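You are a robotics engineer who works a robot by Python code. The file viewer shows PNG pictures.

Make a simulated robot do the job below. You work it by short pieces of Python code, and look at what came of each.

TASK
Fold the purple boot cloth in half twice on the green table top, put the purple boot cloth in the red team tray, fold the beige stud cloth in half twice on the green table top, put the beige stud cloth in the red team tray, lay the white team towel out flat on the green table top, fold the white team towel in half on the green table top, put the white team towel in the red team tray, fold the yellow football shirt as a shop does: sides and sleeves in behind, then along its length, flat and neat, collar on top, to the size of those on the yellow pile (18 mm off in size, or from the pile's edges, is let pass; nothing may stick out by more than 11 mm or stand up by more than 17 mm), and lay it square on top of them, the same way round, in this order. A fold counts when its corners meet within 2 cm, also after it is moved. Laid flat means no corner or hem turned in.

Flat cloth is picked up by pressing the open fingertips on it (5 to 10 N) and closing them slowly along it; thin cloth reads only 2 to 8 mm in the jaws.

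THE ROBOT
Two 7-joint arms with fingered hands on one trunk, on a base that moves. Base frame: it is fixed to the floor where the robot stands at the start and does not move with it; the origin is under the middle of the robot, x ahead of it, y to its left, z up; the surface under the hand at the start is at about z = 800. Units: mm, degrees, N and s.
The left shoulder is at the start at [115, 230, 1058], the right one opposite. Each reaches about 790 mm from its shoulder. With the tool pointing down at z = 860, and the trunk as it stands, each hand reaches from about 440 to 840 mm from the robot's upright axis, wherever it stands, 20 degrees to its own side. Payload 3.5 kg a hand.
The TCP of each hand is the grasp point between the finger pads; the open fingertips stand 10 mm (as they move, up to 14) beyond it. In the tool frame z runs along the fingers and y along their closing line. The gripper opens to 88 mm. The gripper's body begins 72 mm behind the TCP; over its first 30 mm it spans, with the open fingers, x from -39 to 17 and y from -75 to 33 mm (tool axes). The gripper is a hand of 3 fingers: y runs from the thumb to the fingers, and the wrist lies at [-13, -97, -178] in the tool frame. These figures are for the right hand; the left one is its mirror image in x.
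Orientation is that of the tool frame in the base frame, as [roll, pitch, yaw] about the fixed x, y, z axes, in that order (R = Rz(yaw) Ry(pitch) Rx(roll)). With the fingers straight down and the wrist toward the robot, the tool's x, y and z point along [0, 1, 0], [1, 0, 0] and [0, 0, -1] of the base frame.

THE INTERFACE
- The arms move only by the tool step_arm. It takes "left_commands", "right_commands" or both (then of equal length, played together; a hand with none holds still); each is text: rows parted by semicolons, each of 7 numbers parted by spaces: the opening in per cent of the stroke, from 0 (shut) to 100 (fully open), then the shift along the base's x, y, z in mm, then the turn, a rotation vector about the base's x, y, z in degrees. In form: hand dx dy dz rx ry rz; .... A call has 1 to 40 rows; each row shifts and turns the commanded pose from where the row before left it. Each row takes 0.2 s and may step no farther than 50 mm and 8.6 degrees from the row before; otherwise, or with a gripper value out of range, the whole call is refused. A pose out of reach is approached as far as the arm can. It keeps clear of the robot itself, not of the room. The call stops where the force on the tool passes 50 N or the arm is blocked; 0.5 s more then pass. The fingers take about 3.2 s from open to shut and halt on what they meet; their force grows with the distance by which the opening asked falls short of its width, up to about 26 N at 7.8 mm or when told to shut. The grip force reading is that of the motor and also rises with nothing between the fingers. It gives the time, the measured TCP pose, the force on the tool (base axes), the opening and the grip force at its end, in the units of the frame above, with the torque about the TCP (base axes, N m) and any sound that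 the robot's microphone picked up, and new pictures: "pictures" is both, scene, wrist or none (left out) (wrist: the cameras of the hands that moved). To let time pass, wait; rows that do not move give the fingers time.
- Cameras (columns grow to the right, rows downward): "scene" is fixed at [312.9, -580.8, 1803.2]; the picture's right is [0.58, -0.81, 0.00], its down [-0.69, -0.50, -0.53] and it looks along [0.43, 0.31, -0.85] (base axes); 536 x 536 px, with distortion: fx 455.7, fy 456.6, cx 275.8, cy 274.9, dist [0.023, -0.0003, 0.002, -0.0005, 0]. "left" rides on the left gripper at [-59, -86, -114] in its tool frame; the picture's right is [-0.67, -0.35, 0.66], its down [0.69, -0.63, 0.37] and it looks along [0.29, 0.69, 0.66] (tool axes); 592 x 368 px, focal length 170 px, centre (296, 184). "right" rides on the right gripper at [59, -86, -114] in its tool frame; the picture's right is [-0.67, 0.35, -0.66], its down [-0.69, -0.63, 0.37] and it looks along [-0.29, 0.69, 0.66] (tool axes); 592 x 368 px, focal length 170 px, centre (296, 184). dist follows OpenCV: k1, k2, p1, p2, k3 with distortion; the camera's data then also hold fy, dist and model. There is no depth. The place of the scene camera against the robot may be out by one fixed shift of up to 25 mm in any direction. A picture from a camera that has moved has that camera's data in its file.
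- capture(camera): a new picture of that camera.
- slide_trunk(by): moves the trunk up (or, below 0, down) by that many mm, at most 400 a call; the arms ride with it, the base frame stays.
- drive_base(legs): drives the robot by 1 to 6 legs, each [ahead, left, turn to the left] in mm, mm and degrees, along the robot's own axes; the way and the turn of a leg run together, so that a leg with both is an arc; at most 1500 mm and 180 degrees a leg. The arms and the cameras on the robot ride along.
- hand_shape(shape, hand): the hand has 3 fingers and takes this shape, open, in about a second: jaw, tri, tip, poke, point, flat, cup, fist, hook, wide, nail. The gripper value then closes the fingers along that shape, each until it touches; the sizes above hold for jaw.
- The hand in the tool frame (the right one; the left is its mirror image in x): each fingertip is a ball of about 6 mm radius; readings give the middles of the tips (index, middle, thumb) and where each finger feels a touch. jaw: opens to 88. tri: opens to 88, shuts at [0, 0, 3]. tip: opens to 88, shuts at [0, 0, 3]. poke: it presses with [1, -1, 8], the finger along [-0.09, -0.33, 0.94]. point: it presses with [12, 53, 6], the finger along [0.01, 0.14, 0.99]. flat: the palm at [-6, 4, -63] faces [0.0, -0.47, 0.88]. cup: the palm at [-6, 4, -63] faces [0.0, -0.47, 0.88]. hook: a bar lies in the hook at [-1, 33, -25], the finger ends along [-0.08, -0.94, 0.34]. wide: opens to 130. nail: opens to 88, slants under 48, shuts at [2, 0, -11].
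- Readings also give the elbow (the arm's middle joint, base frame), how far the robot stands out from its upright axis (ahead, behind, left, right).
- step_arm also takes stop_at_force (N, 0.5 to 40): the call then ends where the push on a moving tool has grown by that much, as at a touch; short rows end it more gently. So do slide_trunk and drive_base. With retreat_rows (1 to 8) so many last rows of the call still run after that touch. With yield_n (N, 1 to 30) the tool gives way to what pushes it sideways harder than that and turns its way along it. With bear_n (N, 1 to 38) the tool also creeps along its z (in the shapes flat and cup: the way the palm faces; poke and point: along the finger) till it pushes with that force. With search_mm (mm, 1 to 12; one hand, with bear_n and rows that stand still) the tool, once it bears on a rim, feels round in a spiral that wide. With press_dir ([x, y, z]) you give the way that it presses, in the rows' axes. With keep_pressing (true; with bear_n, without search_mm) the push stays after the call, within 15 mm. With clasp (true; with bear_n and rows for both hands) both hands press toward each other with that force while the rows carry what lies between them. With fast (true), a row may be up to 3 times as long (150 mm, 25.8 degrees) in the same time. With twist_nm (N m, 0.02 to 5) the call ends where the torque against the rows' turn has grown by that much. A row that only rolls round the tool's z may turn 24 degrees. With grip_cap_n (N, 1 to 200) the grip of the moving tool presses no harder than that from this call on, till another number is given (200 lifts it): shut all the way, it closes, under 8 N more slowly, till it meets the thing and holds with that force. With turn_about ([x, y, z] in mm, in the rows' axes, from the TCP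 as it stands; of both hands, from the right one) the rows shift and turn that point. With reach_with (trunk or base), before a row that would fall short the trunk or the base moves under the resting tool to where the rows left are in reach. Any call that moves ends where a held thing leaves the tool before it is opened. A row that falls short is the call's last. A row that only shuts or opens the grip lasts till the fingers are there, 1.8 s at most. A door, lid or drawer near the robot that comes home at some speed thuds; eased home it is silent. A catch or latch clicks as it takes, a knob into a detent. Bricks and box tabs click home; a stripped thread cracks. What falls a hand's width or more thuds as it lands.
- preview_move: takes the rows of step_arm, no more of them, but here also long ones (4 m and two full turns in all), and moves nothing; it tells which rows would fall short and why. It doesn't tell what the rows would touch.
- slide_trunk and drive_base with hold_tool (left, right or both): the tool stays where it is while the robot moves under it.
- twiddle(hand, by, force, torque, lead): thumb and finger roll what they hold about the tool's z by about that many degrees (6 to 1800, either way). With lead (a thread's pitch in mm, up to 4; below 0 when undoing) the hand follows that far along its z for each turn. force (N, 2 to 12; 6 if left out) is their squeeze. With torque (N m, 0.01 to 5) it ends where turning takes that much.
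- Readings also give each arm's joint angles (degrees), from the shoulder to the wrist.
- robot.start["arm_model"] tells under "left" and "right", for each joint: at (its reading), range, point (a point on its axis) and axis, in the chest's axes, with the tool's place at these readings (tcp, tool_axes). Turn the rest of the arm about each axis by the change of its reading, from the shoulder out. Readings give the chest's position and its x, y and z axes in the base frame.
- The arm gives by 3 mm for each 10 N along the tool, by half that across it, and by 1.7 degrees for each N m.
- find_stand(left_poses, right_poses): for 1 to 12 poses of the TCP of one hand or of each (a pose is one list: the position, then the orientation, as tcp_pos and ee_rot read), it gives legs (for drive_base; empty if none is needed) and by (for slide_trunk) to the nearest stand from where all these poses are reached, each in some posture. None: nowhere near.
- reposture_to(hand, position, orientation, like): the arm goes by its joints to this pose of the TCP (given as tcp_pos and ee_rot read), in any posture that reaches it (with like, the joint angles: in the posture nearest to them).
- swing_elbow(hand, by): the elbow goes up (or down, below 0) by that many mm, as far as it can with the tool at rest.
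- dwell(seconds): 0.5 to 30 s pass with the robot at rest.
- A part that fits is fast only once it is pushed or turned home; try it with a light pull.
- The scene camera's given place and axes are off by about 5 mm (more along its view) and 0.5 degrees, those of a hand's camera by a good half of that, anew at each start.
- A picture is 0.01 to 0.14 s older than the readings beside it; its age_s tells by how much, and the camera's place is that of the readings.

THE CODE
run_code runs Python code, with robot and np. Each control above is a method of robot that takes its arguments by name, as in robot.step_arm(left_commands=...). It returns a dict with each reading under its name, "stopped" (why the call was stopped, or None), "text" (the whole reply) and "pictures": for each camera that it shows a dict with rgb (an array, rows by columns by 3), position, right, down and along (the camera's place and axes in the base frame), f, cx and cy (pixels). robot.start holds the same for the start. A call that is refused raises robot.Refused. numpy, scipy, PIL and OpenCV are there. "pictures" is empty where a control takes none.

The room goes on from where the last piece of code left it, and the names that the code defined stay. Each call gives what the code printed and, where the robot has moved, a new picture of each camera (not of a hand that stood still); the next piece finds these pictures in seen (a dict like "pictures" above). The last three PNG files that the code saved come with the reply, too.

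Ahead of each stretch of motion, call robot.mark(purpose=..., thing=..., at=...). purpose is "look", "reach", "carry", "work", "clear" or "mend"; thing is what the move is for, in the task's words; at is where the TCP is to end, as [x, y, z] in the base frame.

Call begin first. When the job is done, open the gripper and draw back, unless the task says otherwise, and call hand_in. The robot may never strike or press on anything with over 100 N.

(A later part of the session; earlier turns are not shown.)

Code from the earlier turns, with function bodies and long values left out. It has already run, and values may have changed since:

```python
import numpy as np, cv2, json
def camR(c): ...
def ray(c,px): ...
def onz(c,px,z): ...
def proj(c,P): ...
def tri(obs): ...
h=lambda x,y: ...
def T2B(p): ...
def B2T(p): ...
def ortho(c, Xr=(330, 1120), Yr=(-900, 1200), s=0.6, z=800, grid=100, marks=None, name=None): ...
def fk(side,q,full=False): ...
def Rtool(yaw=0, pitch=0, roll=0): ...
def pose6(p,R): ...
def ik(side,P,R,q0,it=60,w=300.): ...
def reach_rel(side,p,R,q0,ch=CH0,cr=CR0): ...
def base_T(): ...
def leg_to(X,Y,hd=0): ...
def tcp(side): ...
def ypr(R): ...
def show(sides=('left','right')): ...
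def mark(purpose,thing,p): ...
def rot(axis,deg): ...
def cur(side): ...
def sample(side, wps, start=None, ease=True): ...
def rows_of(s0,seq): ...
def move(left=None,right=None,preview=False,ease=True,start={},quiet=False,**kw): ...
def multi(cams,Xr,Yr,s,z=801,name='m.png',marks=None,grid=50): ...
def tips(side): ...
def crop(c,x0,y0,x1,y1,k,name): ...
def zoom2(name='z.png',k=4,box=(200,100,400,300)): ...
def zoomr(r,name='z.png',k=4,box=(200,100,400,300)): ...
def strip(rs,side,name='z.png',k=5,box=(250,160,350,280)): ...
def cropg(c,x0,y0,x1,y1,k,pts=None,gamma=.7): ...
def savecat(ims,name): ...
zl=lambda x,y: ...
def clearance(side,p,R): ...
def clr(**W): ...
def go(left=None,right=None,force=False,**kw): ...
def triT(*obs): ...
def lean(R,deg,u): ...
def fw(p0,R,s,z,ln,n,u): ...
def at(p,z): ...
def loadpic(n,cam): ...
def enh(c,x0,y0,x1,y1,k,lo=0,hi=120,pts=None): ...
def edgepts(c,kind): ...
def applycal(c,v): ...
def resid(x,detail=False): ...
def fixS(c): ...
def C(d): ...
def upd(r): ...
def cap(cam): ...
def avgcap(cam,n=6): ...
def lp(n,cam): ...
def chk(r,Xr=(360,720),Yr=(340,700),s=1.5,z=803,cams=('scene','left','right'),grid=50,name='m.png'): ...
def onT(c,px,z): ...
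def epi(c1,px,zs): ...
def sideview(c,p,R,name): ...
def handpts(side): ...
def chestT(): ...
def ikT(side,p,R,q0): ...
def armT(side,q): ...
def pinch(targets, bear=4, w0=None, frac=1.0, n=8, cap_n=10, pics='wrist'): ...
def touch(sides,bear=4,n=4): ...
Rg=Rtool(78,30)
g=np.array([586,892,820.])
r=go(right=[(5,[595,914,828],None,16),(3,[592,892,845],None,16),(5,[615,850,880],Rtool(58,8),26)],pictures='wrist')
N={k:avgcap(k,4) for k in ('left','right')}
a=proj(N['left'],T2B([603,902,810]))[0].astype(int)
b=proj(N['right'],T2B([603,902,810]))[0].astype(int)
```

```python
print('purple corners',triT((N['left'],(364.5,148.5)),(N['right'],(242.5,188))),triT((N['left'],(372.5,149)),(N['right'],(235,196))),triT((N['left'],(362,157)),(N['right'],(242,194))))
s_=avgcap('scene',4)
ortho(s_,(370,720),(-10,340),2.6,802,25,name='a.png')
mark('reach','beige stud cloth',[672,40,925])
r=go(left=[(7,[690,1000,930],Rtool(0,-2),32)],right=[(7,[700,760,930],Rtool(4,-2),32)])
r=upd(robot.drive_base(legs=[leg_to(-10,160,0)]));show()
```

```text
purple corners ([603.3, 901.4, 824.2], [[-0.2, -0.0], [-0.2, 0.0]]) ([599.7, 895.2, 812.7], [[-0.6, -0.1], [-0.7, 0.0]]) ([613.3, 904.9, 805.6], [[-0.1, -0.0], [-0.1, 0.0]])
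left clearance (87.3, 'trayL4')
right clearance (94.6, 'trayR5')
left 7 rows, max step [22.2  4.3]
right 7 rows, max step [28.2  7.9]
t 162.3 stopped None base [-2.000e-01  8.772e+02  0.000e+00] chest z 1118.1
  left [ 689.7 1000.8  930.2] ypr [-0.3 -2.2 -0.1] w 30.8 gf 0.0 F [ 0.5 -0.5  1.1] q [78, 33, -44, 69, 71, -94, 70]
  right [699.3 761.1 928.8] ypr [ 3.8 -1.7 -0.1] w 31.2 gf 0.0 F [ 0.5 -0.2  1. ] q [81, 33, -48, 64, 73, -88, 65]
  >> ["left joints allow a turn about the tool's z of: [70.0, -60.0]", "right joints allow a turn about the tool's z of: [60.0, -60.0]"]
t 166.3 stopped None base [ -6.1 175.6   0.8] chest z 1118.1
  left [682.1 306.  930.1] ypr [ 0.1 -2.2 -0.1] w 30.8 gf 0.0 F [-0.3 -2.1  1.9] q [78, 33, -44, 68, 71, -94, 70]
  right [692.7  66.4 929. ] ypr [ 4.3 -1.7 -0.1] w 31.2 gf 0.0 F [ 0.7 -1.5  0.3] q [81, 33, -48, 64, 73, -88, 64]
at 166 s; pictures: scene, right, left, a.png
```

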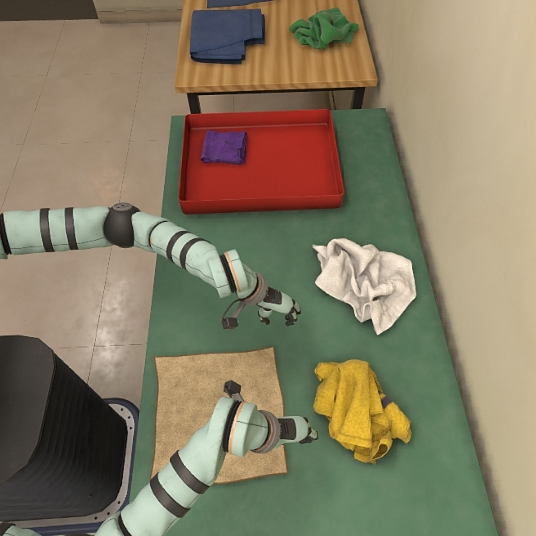

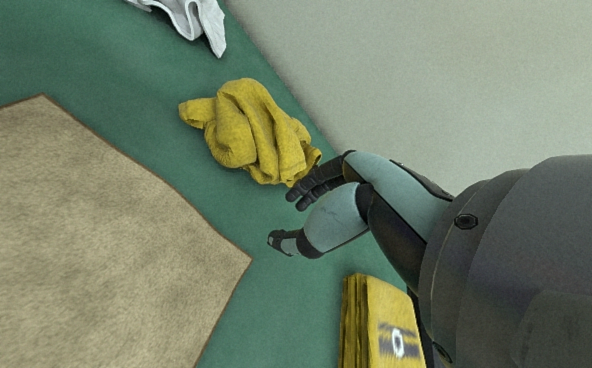

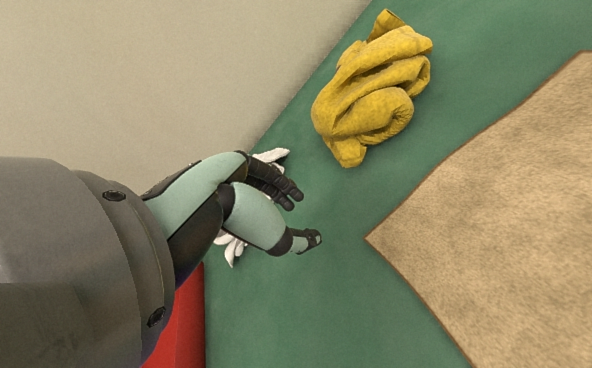

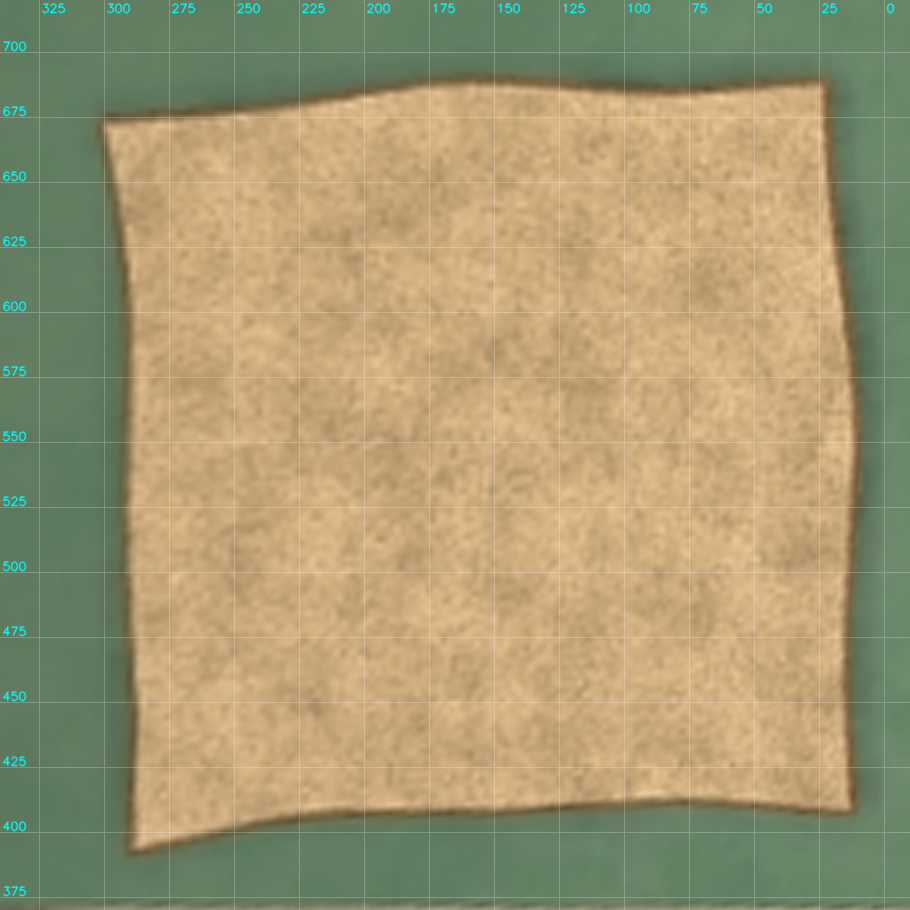

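```python
N={k:avgcap(k,2) for k in ('left','right')}
print(onT(N['left'],(364,238.5),802.5),onT(N['right'],(253,259.5),802.5),onT(N['right'],(43.5,95),802.5),onT(N['left'],(590,51),802.5))
multi([N['left'],N['right']],(560,720),(-10,340),2.2,z=802.5,grid=25,name='b.png');
```

```text
[[671.9 300.6 802.5]] [[688.8  19.7 802.5]] [[673.7 298.7 802.5]] [[683.8  21.5 802.5]]
at 166 s; pictures: b.png
```

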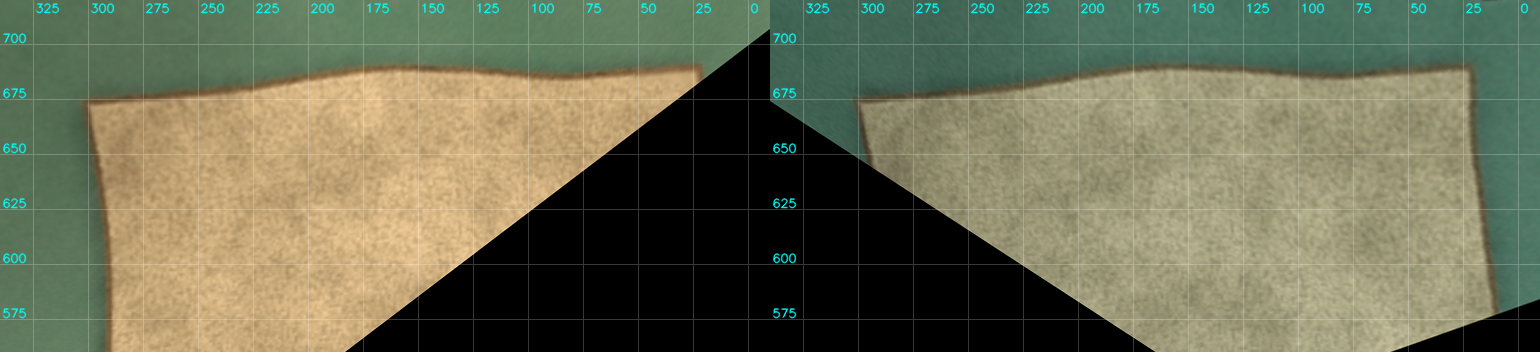

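```python
mark('reach','beige stud cloth',[684,39,812])
RL=Rtool(2,-2);RR_=Rtool(2,-2)
r=go(left=[(7,[669,283,814],RL,32)],right=[(7,[684,39,814],RR_,32)],quiet=True)
r=touch(['left','right'],6)
mark('work','beige stud cloth',[670,39,811])
r=pinch({'left':-1,'right':-1},bear=6,cap_n=8)
zoomr(r,'a.png',k=5,box=(220,150,370,290))
```

```text
left clearance (26.8, 'table5')
right clearance (26.8, 'table5')
  >> ["left joints allow a turn about the tool's z of: [70.0, -50.0]", "right joints allow a turn about the tool's z of: [60.0, -60.0]"]
left 4 rows, max step [0. 0.]
right 4 rows, max step [0. 0.]
t 169.5 stopped None base [ -6.1 175.6   0.8] chest z 1118.2
  left [668.9 281.5 811.3] ypr [ 2.2 -1.6 -0.2] w 32.0 gf 0.0 F [-0.7 -0.1  6.9] q [69, 27, -49, 65, 56, -80, 72]
  right [683.7  37.  810.9] ypr [ 1.9 -2.1  0. ] w 31.2 gf 0.0 F [ 0.8 -0.3  3.4] q [70, 32, -51, 62, 61, -74, 62]
  >> ["left joints allow a turn about the tool's z of: [70.0, -50.0]", "right joints allow a turn about the tool's z of: [60.0, -60.0]"]
left 11 rows, max step [1.8 0. ]
right 11 rows, max step [1.8 0. ]
t 172.2 stopped None base [ -6.1 175.6   0.8] chest z 1118.2
  left [654.9 280.4 809.8] ypr [ 2.2 -1.8 -0.2] w 7.4 gf 8.4 F [-0.4 -0.7  6.8] q [68, 28, -49, 69, 56, -83, 75]
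  right [669.7  37.7 810.9] ypr [ 1.9 -2.1  0. ] w 0.0 gf 8.1 F [ 1.2 -0.3  5.9] q [68, 33, -50, 68, 61, -76, 66]
  >> ["left joints allow a turn about the tool's z of: [70.0, -60.0]", "right joints allow a turn about the tool's z of: [60.0, -60.0]"]
left [[-4.2, 5.7, 2.1], [8.9, 7.1, 1.8], [-0.9, -2.0, 0.5]]
right [[6.1, 2.1, 3.1], [-10.0, 3.8, 4.1], [-0.3, -3.4, 3.0]]
at 173 s; pictures: scene, right, left, a.png
```

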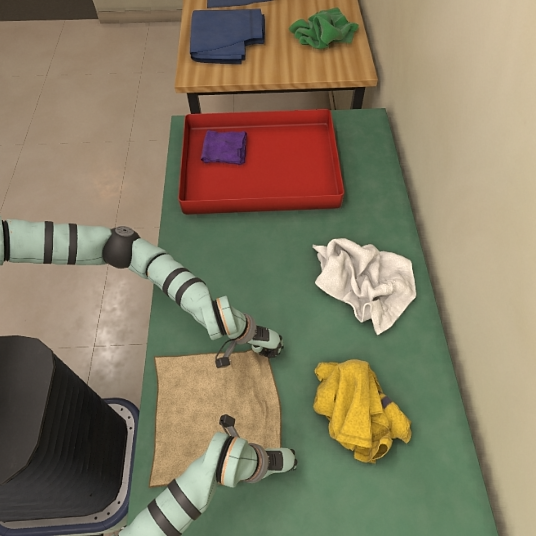

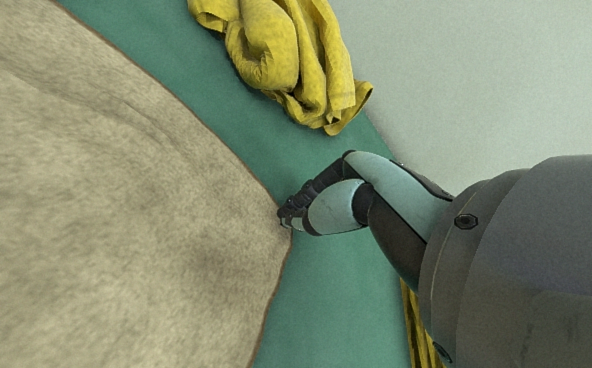

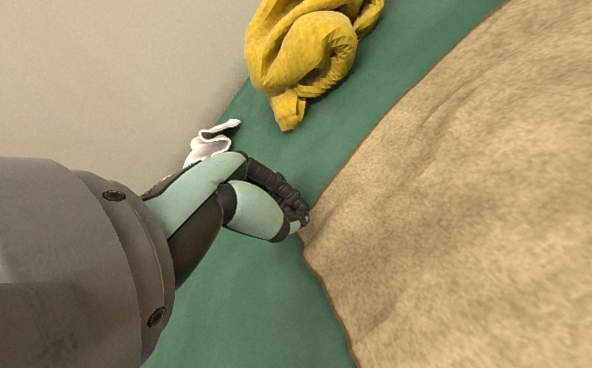

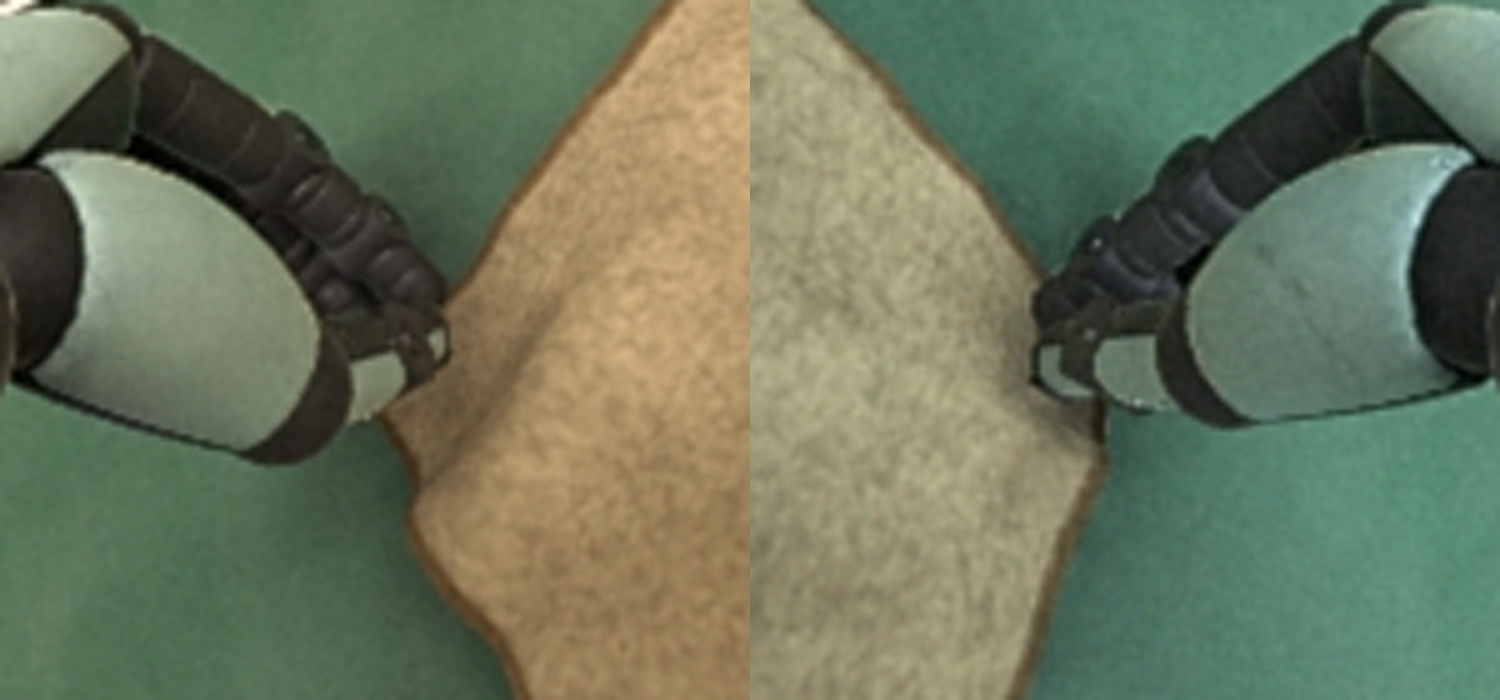

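```python
pl0,RL=tcp('left');pr0,RR_=tcp('right')
mark('work','beige stud cloth',[650,38,850])
r=go(left=[(4,at(pl0+[-14,0,0],850),None,0)],right=[(4,at(pr0+[-14,0,0],850),None,0)],pictures='wrist')
zoomr(r,'a.png',k=5,box=(220,150,370,290));print(r['left_fingertips'],r['right_fingertips'])
```

```text
left clearance (29.0, 'table5')
right clearance (29.7, 'table5')
left 4 rows, max step [14.6  0. ]
right 4 rows, max step [14.3  0. ]
t 173.5 stopped stopped in row 3 (left hand): the held thing left the tool; the commanded pose is now the measured one base [ -6.1 175.6   0.8] chest z 1118.1
  left [644.8 281.6 834.9] ypr [ 2.2 -1.9 -0.1] w 1.2 gf 0.0 F [0.2 0.1 1.4] q [68, 30, -47, 76, 59, -89, 79]
  right [660.4  36.9 835.9] ypr [ 1.9 -2.  -0.1] w 0.0 gf 8.4 F [ 0.  -0.8  0.7] q [68, 36, -49, 74, 63, -82, 69]
  >> ["left joints allow a turn about the tool's z of: [80.0, -70.0]", "right joints allow a turn about the tool's z of: [70.0, -70.0]", 'stopped in row 3 (left hand): the held thing left the tool; the commanded pose is now the measured one']
[[-5.5, 6.0, 3.0], [10.1, 4.0, 2.7], [0.1, -4.9, 1.8]] [[5.0, 1.2, 2.7], [-8.7, 2.5, 3.1], [-1.9, -1.9, 1.9]]
at 174 s; pictures: scene, right, left, a.png
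```

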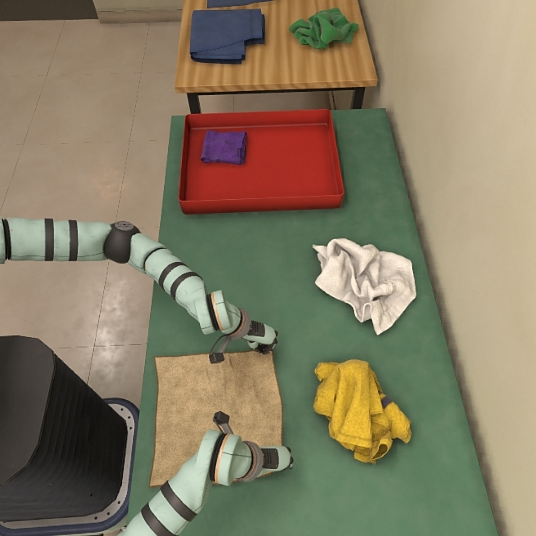

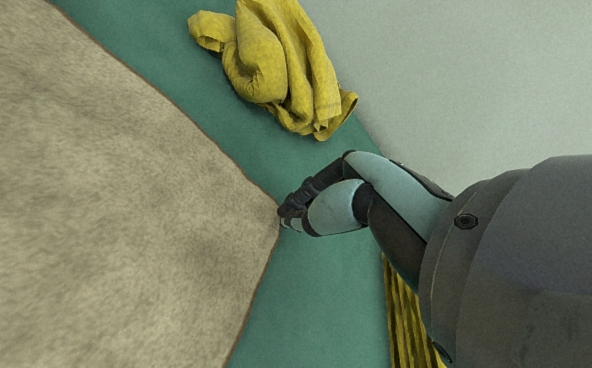

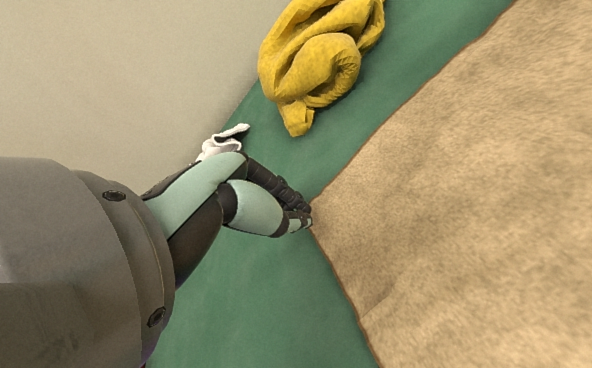

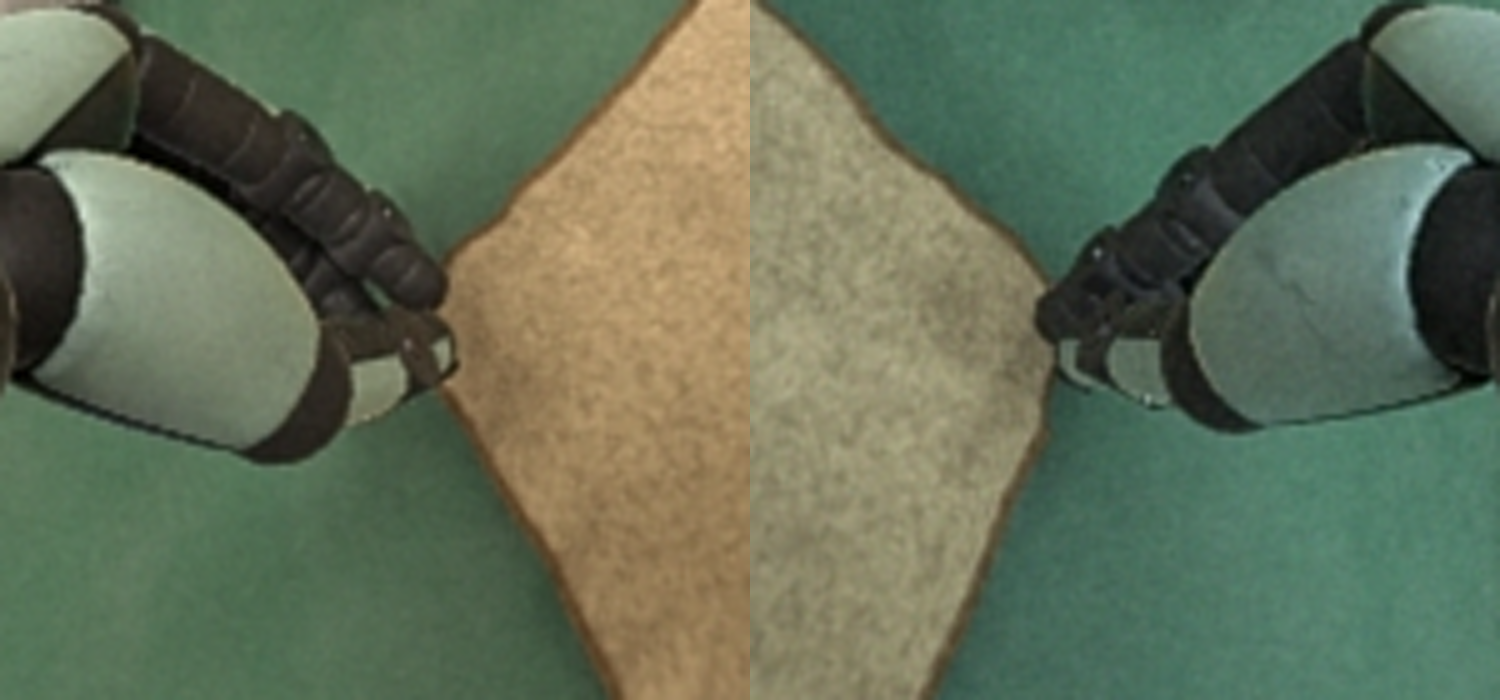

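```python
P=chk(None,(560,720),(-10,340),s=1.7,z=802.5,grid=25)
```

```text
at 174 s; pictures: m.png
```

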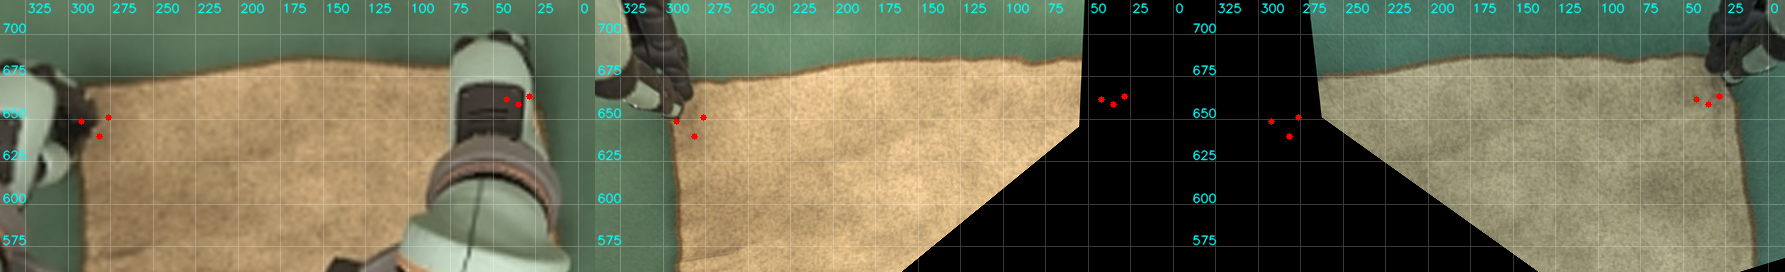

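```python
mark('mend','beige stud cloth',[670,39,812])
RL=Rtool(2,.8);RR_=Rtool(2,.8)
r=go(left=[(6,[657,282,824],RL,34),(2,[657,282,813],RL,34)],right=[(6,[672,40,824],RR_,34),(2,[672,40,813],RR_,34)],quiet=True)
r=touch(['left','right'],8);a=r;print(r['left_fingertips'],r['right_fingertips'],r.get('left_touch'),r.get('right_touch'))
pl,_=tcp('left');pr,_=tcp('right')
r=move(left=[(4,pl+[-8,0,0],Rtool(2,2),(34,18))],right=[(4,pr+[-8,0,0],Rtool(2,2),(34,18))],bear_n=8,ease=False,pictures='wrist')
print(r['left_fingertips'],r['right_fingertips'],r.get('left_touch'),r.get('right_touch'))
zoomr(r,'a.png',k=5,box=(220,150,370,290))
```

```text
left clearance (27.5, 'table5')
right clearance (27.5, 'table5')
  >> ["left joints allow a turn about the tool's z of: [80.0, -60.0]", "right joints allow a turn about the tool's z of: [70.0, -70.0]"]
left 4 rows, max step [0. 0.]
right 4 rows, max step [0. 0.]
t 177.5 stopped None base [ -6.1 175.6   0.8] chest z 1118.3
  left [657.1 282.  811.2] ypr [2.2 0.6 0. ] w 34.3 gf 0.1 F [ 0.4 -0.2  7.5] q [67, 28, -49, 71, 53, -82, 76]
  right [671.8  39.9 810.5] ypr [1.9 0.5 0.1] w 32.0 gf 0.1 F [ 1.2 -0.3  7.9] q [67, 33, -50, 69, 57, -74, 67]
  >> ["left joints allow a turn about the tool's z of: [80.0, -60.0]", "right joints allow a turn about the tool's z of: [70.0, -70.0]"]
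[[-5.3, 22.1, 3.2], [8.5, 22.9, 3.6], [1.4, -24.6, 2.3]] [[5.0, 23.3, 3.7], [-9.4, 23.3, 2.8], [0.3, -22.6, 3.1]] None None
left 4 rows, max step [2.  0.4]
right 4 rows, max step [2.  0.4]
t 178.8 stopped None base [ -6.1 175.6   0.8] chest z 1118.1
  left [648.2 281.5 810.2] ypr [ 1.8  2.2 -0.2] w 20.3 gf 8.2 F [-0.9  0.7  3.4] q [65, 30, -49, 75, 51, -82, 78]
  right [664.   39.9 810.2] ypr [2. 2. 0.] w 22.2 gf 5.5 F [ 0.2 -0.   7.7] q [66, 35, -50, 73, 55, -75, 70]
  >> ["left joints allow a turn about the tool's z of: [80.0, -70.0]", "right joints allow a turn about the tool's z of: [70.0, -70.0]"]
[[-5.0, 11.5, 2.0], [8.7, 15.0, 2.5], [-0.8, -8.4, 0.4]] [[5.6, 14.5, 3.0], [-8.8, 17.3, 2.5], [0.4, -14.6, 2.8]] None None
at 179 s; pictures: scene, right, left, a.png
```

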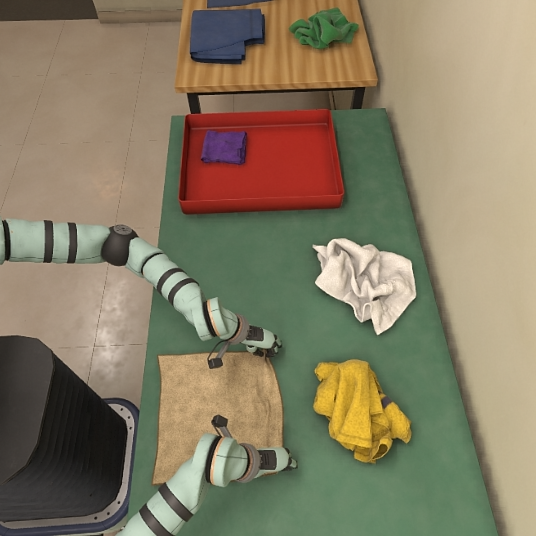

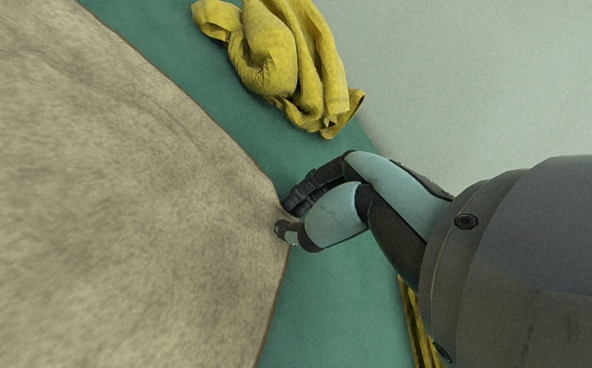

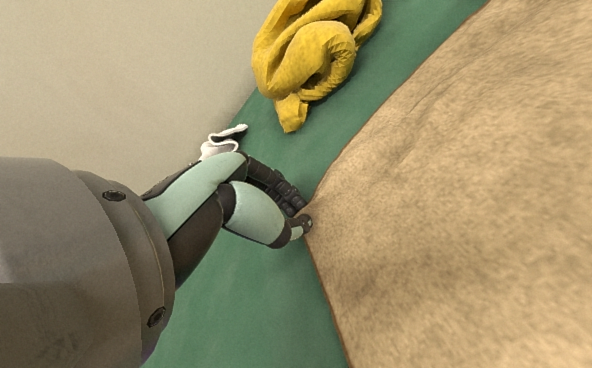

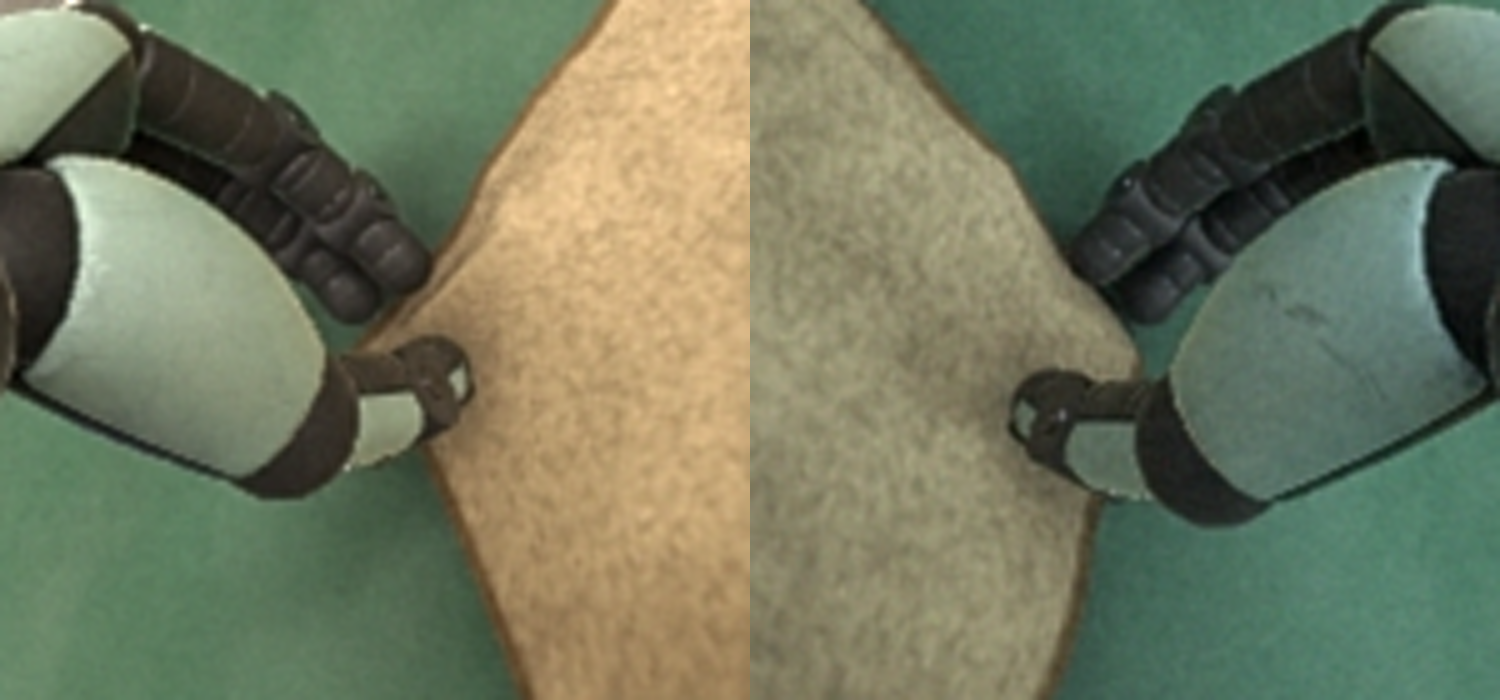

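```python
mark('work','beige stud cloth',[645,40,850])
pl,_=tcp('left');pr,_=tcp('right')
r=move(left=[(4,pl+[-6,0,0],Rtool(2,3),(18,0)),(3,None,None,0)],right=[(4,pr+[-8,0,0],Rtool(2,3),(18,0)),(3,None,None,0)],bear_n=7,ease=False,pictures='wrist',grip_cap_n=10)
print(r['left_fingertips'],r['right_fingertips']);zoomr(r,'a.png',k=5,box=(220,150,370,290))
pl0,RL=tcp('left');pr0,RR_=tcp('right')
r=go(left=[(4,at(pl0+[-16,0,0],848),None,0)],right=[(4,at(pr0+[-16,0,0],848),None,0)],pictures='wrist')
zoomr(r,'b.png',k=5,box=(220,150,370,290));print(r['left_fingertips'],r['right_fingertips'])
```

```text
left 7 rows, max step [1.5 0.2]
right 7 rows, max step [2.  0.2]
t 181.4 stopped None base [ -6.1 175.6   0.8] chest z 1118.2
  left [643.5 282.8 809.5] ypr [1.8 2.9 0.1] w 10.9 gf 9.7 F [ 0.  -1.1  7.7] q [64, 30, -49, 78, 50, -83, 80]
  right [656.6  40.7 808.8] ypr [2.  3.4 0.1] w 7.0 gf 10.0 F [ 2.4 -0.5  7.1] q [64, 36, -50, 77, 53, -75, 72]
  >> ["left joints allow a turn about the tool's z of: [90.0, -70.0]", "right joints allow a turn about the tool's z of: [80.0, -80.0]"]
[[-4.6, 7.0, 1.6], [8.8, 9.4, 2.1], [-0.8, -4.7, 0.3]] [[5.0, 7.7, 3.0], [-10.5, 5.8, 1.8], [-0.1, -3.5, 0.4]]
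left clearance (31.2, 'table5')
right clearance (30.9, 'table5')
left 4 rows, max step [14.3  0. ]
right 4 rows, max step [14.6  0. ]
t 182.8 stopped None base [ -6.1 175.6   0.8] chest z 1118.1
  left [627.7 283.  845.2] ypr [1.7 2.8 0.1] w 4.3 gf 9.9 F [ 1.3 -0.5  0.6] q [64, 33, -46, 86, 55, -92, 83]
  right [640.   40.6 844.7] ypr [2.  3.2 0. ] w 6.2 gf 10.1 F [ 0.7 -0.8  0. ] q [64, 39, -48, 86, 57, -84, 76]
  >> ["left joints allow a turn about the tool's z of: [100.0, -90.0]", "right joints allow a turn about the tool's z of: [90.0, -100.0]"]
[[-4.1, 6.0, 2.5], [8.5, 5.2, 1.7], [-1.4, -4.2, 1.1]] [[5.1, 8.0, 2.6], [-9.2, 5.8, 1.6], [0.0, -3.1, 1.2]]
at 183 s; pictures: scene, right, left, a.png, b.png
```

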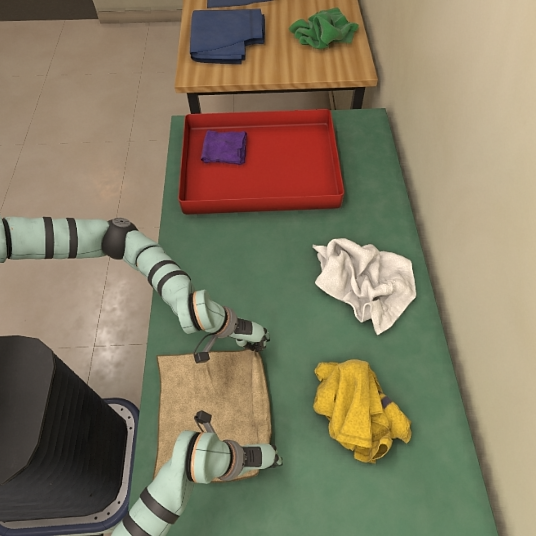

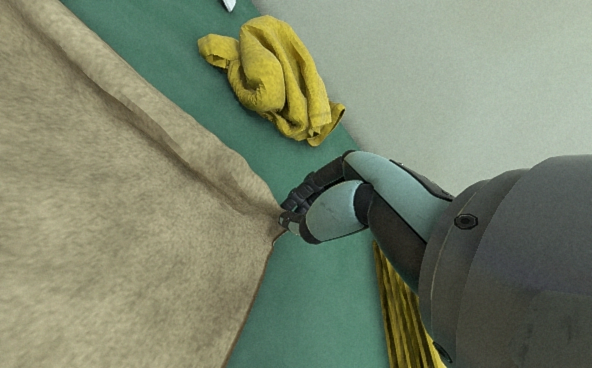

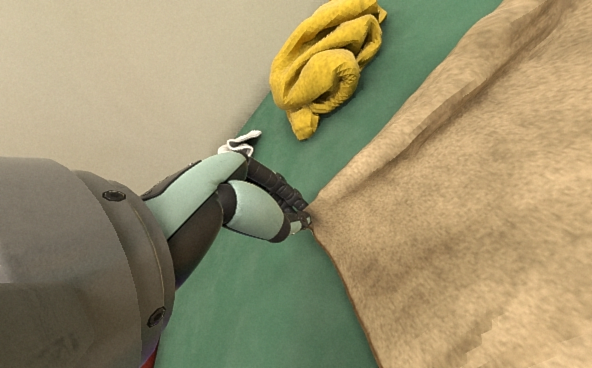

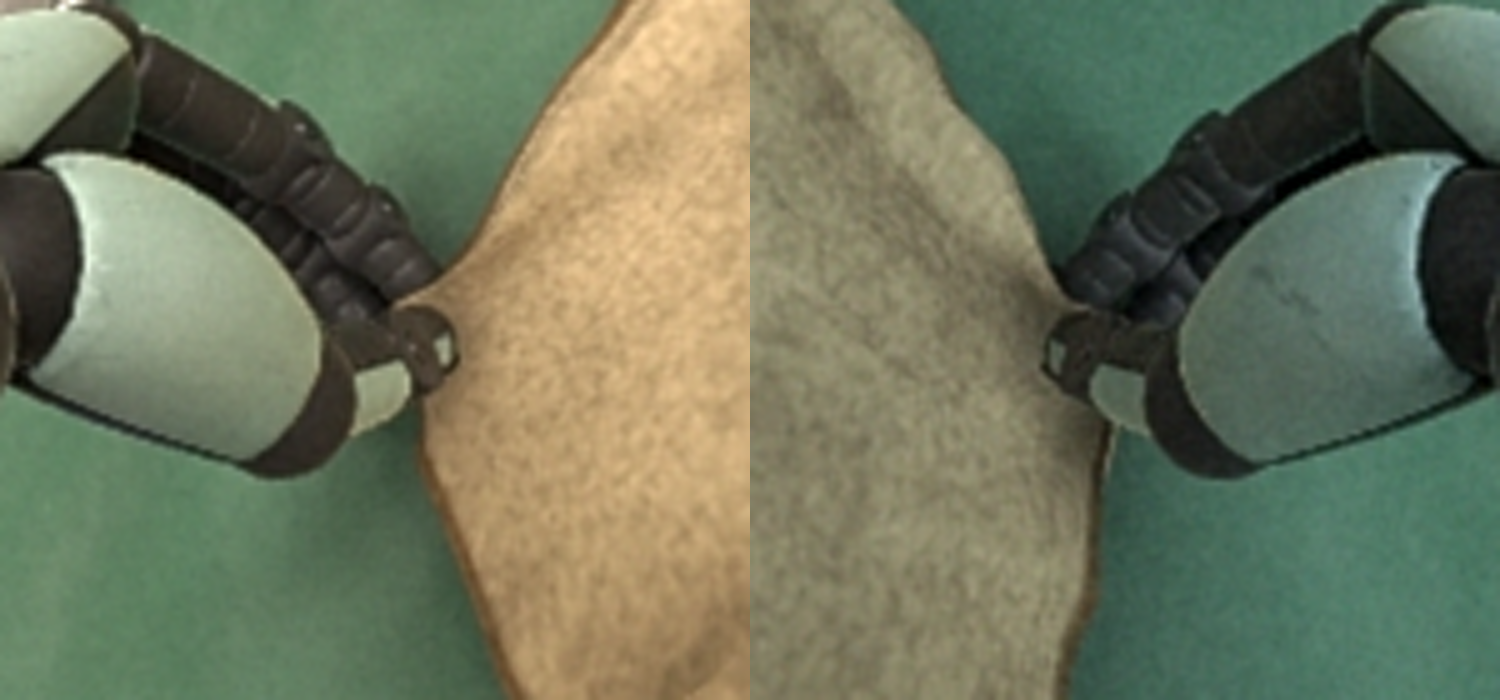

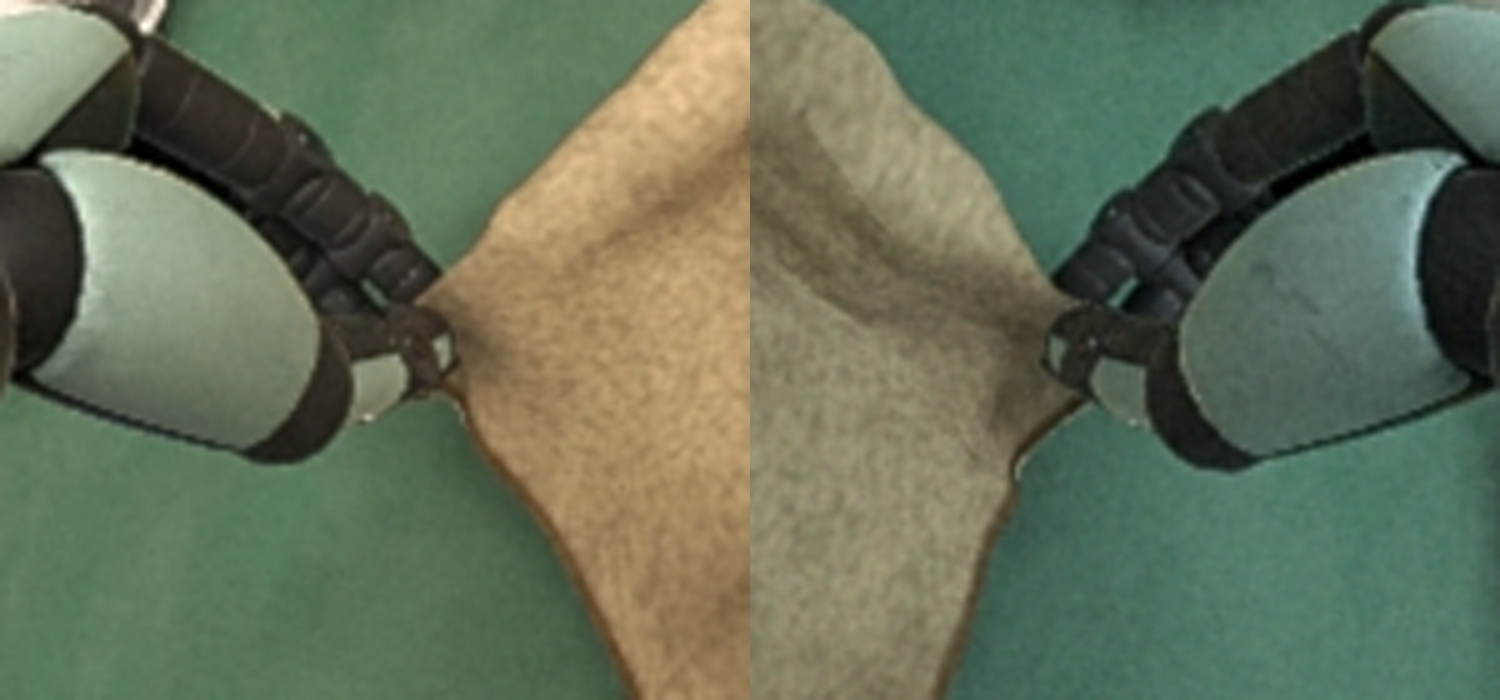

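```python
mark('work','beige stud cloth',[545,36,905])
r=go(left=[(3,[590,281,882],Rtool(2,6),0),(4,[530,278,905],Rtool(2,14),0)],right=[(3,[604,39,882],Rtool(2,6),0),(4,[545,36,905],Rtool(2,14),0)],pictures='both')
P=chk(r,(370,620),(-10,340),s=1.7,z=802.5,grid=25)
```

```text
left clearance (69.2, 'table5')
right clearance (69.0, 'table5')
left 7 rows, max step [22.  2.]
right 7 rows, max step [21.7  2. ]
t 185.3 stopped None base [ -6.1 175.6   0.8] chest z 1117.6
  left [529.5 277.7 905. ] ypr [ 2.4 14.1  0.1] w 3.9 gf 9.9 F [ 1.1 -0.7  0.9] q [56, 38, -45, 120, 54, -117, 106]
  right [544.8  35.8 904.7] ypr [ 2.  14.  -0.1] w 6.2 gf 9.7 F [ 0.4 -0.3  0.6] q [56, 50, -46, 120, 54, -101, 97]
  >> ["left joints allow a turn about the tool's z of: [310.0, -60.0]", "right joints allow a turn about the tool's z of: [80.0, -300.0]"]
at 185 s; pictures: scene, right, left, m.png
```

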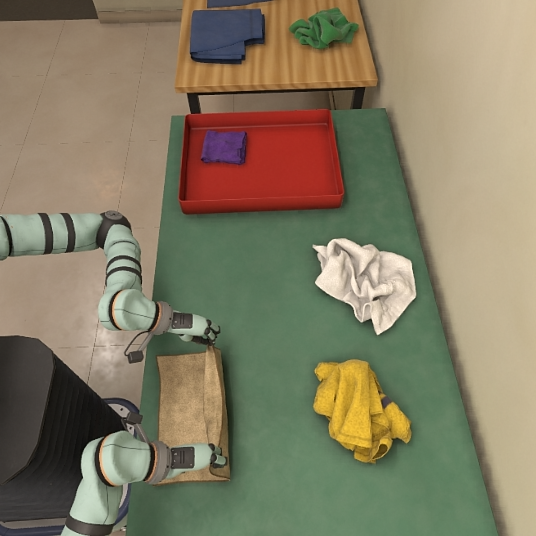

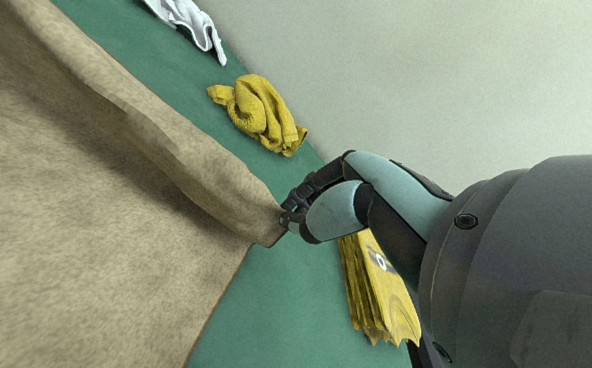

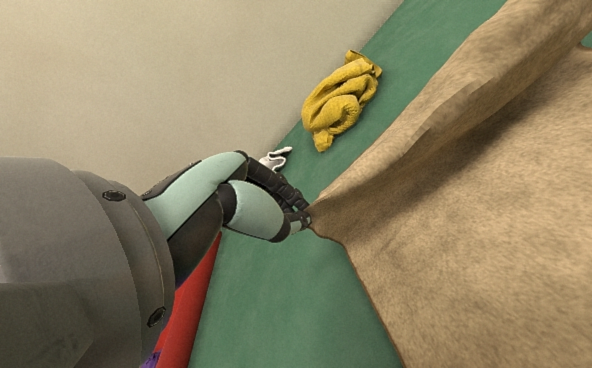

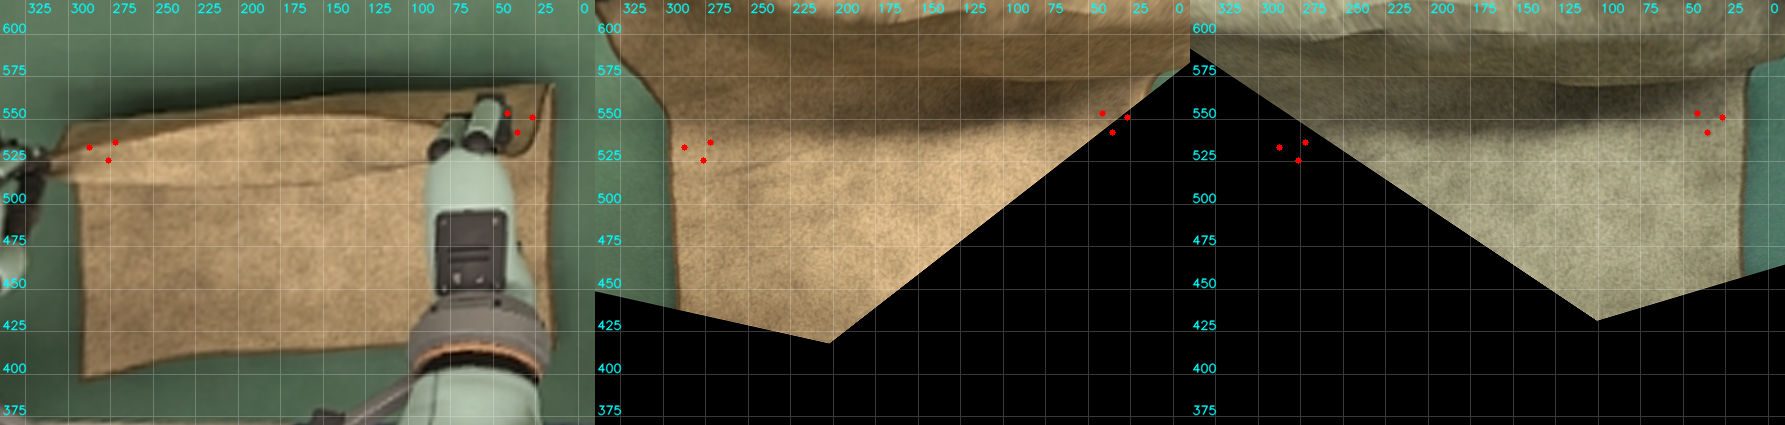

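```python
mark('work','beige stud cloth',[440,32,821])
W=dict(left=[(4,[463,275,876],Rtool(-3,24),0),(4,[424,274,822],Rtool(-6,32),0)],right=[(4,[480,33,876],Rtool(6,24),0),(4,[441,32,822],Rtool(9,32),0)])
r=go(**W,pictures='both')
P=chk(r,(370,620),(-10,340),s=2.6,z=804,grid=25,cams=('scene',));zoomr(r,'b.png',k=2,box=(100,20,492,368))
```

```text
left clearance (27.3, 'table4')
right clearance (27.3, 'table4')
left 8 rows, max step [24.   2.8]
right 8 rows, max step [23.5  2.7]
t 187.3 stopped None base [ -6.1 175.6   0.8] chest z 1117.5
  left [423.8 273.8 821.2] ypr [-6.1 31.8  0.2] w 3.9 gf 9.6 F [ 0.1 -0.6  1.5] q [39, 46, -70, 134, 5, -102, 114]
  right [441.1  32.3 821.7] ypr [ 9. 32. -0.] w 5.9 gf 10.2 F [ 0.2 -0.1  1.2] q [32, 55, -60, 135, 0, -84, 106]
  >> ["left joints allow a turn about the tool's z of: [200.0, -80.0]", "right joints allow a turn about the tool's z of: [80.0, -230.0]"]
at 187 s; pictures: scene, right, left, m.png, b.png
```

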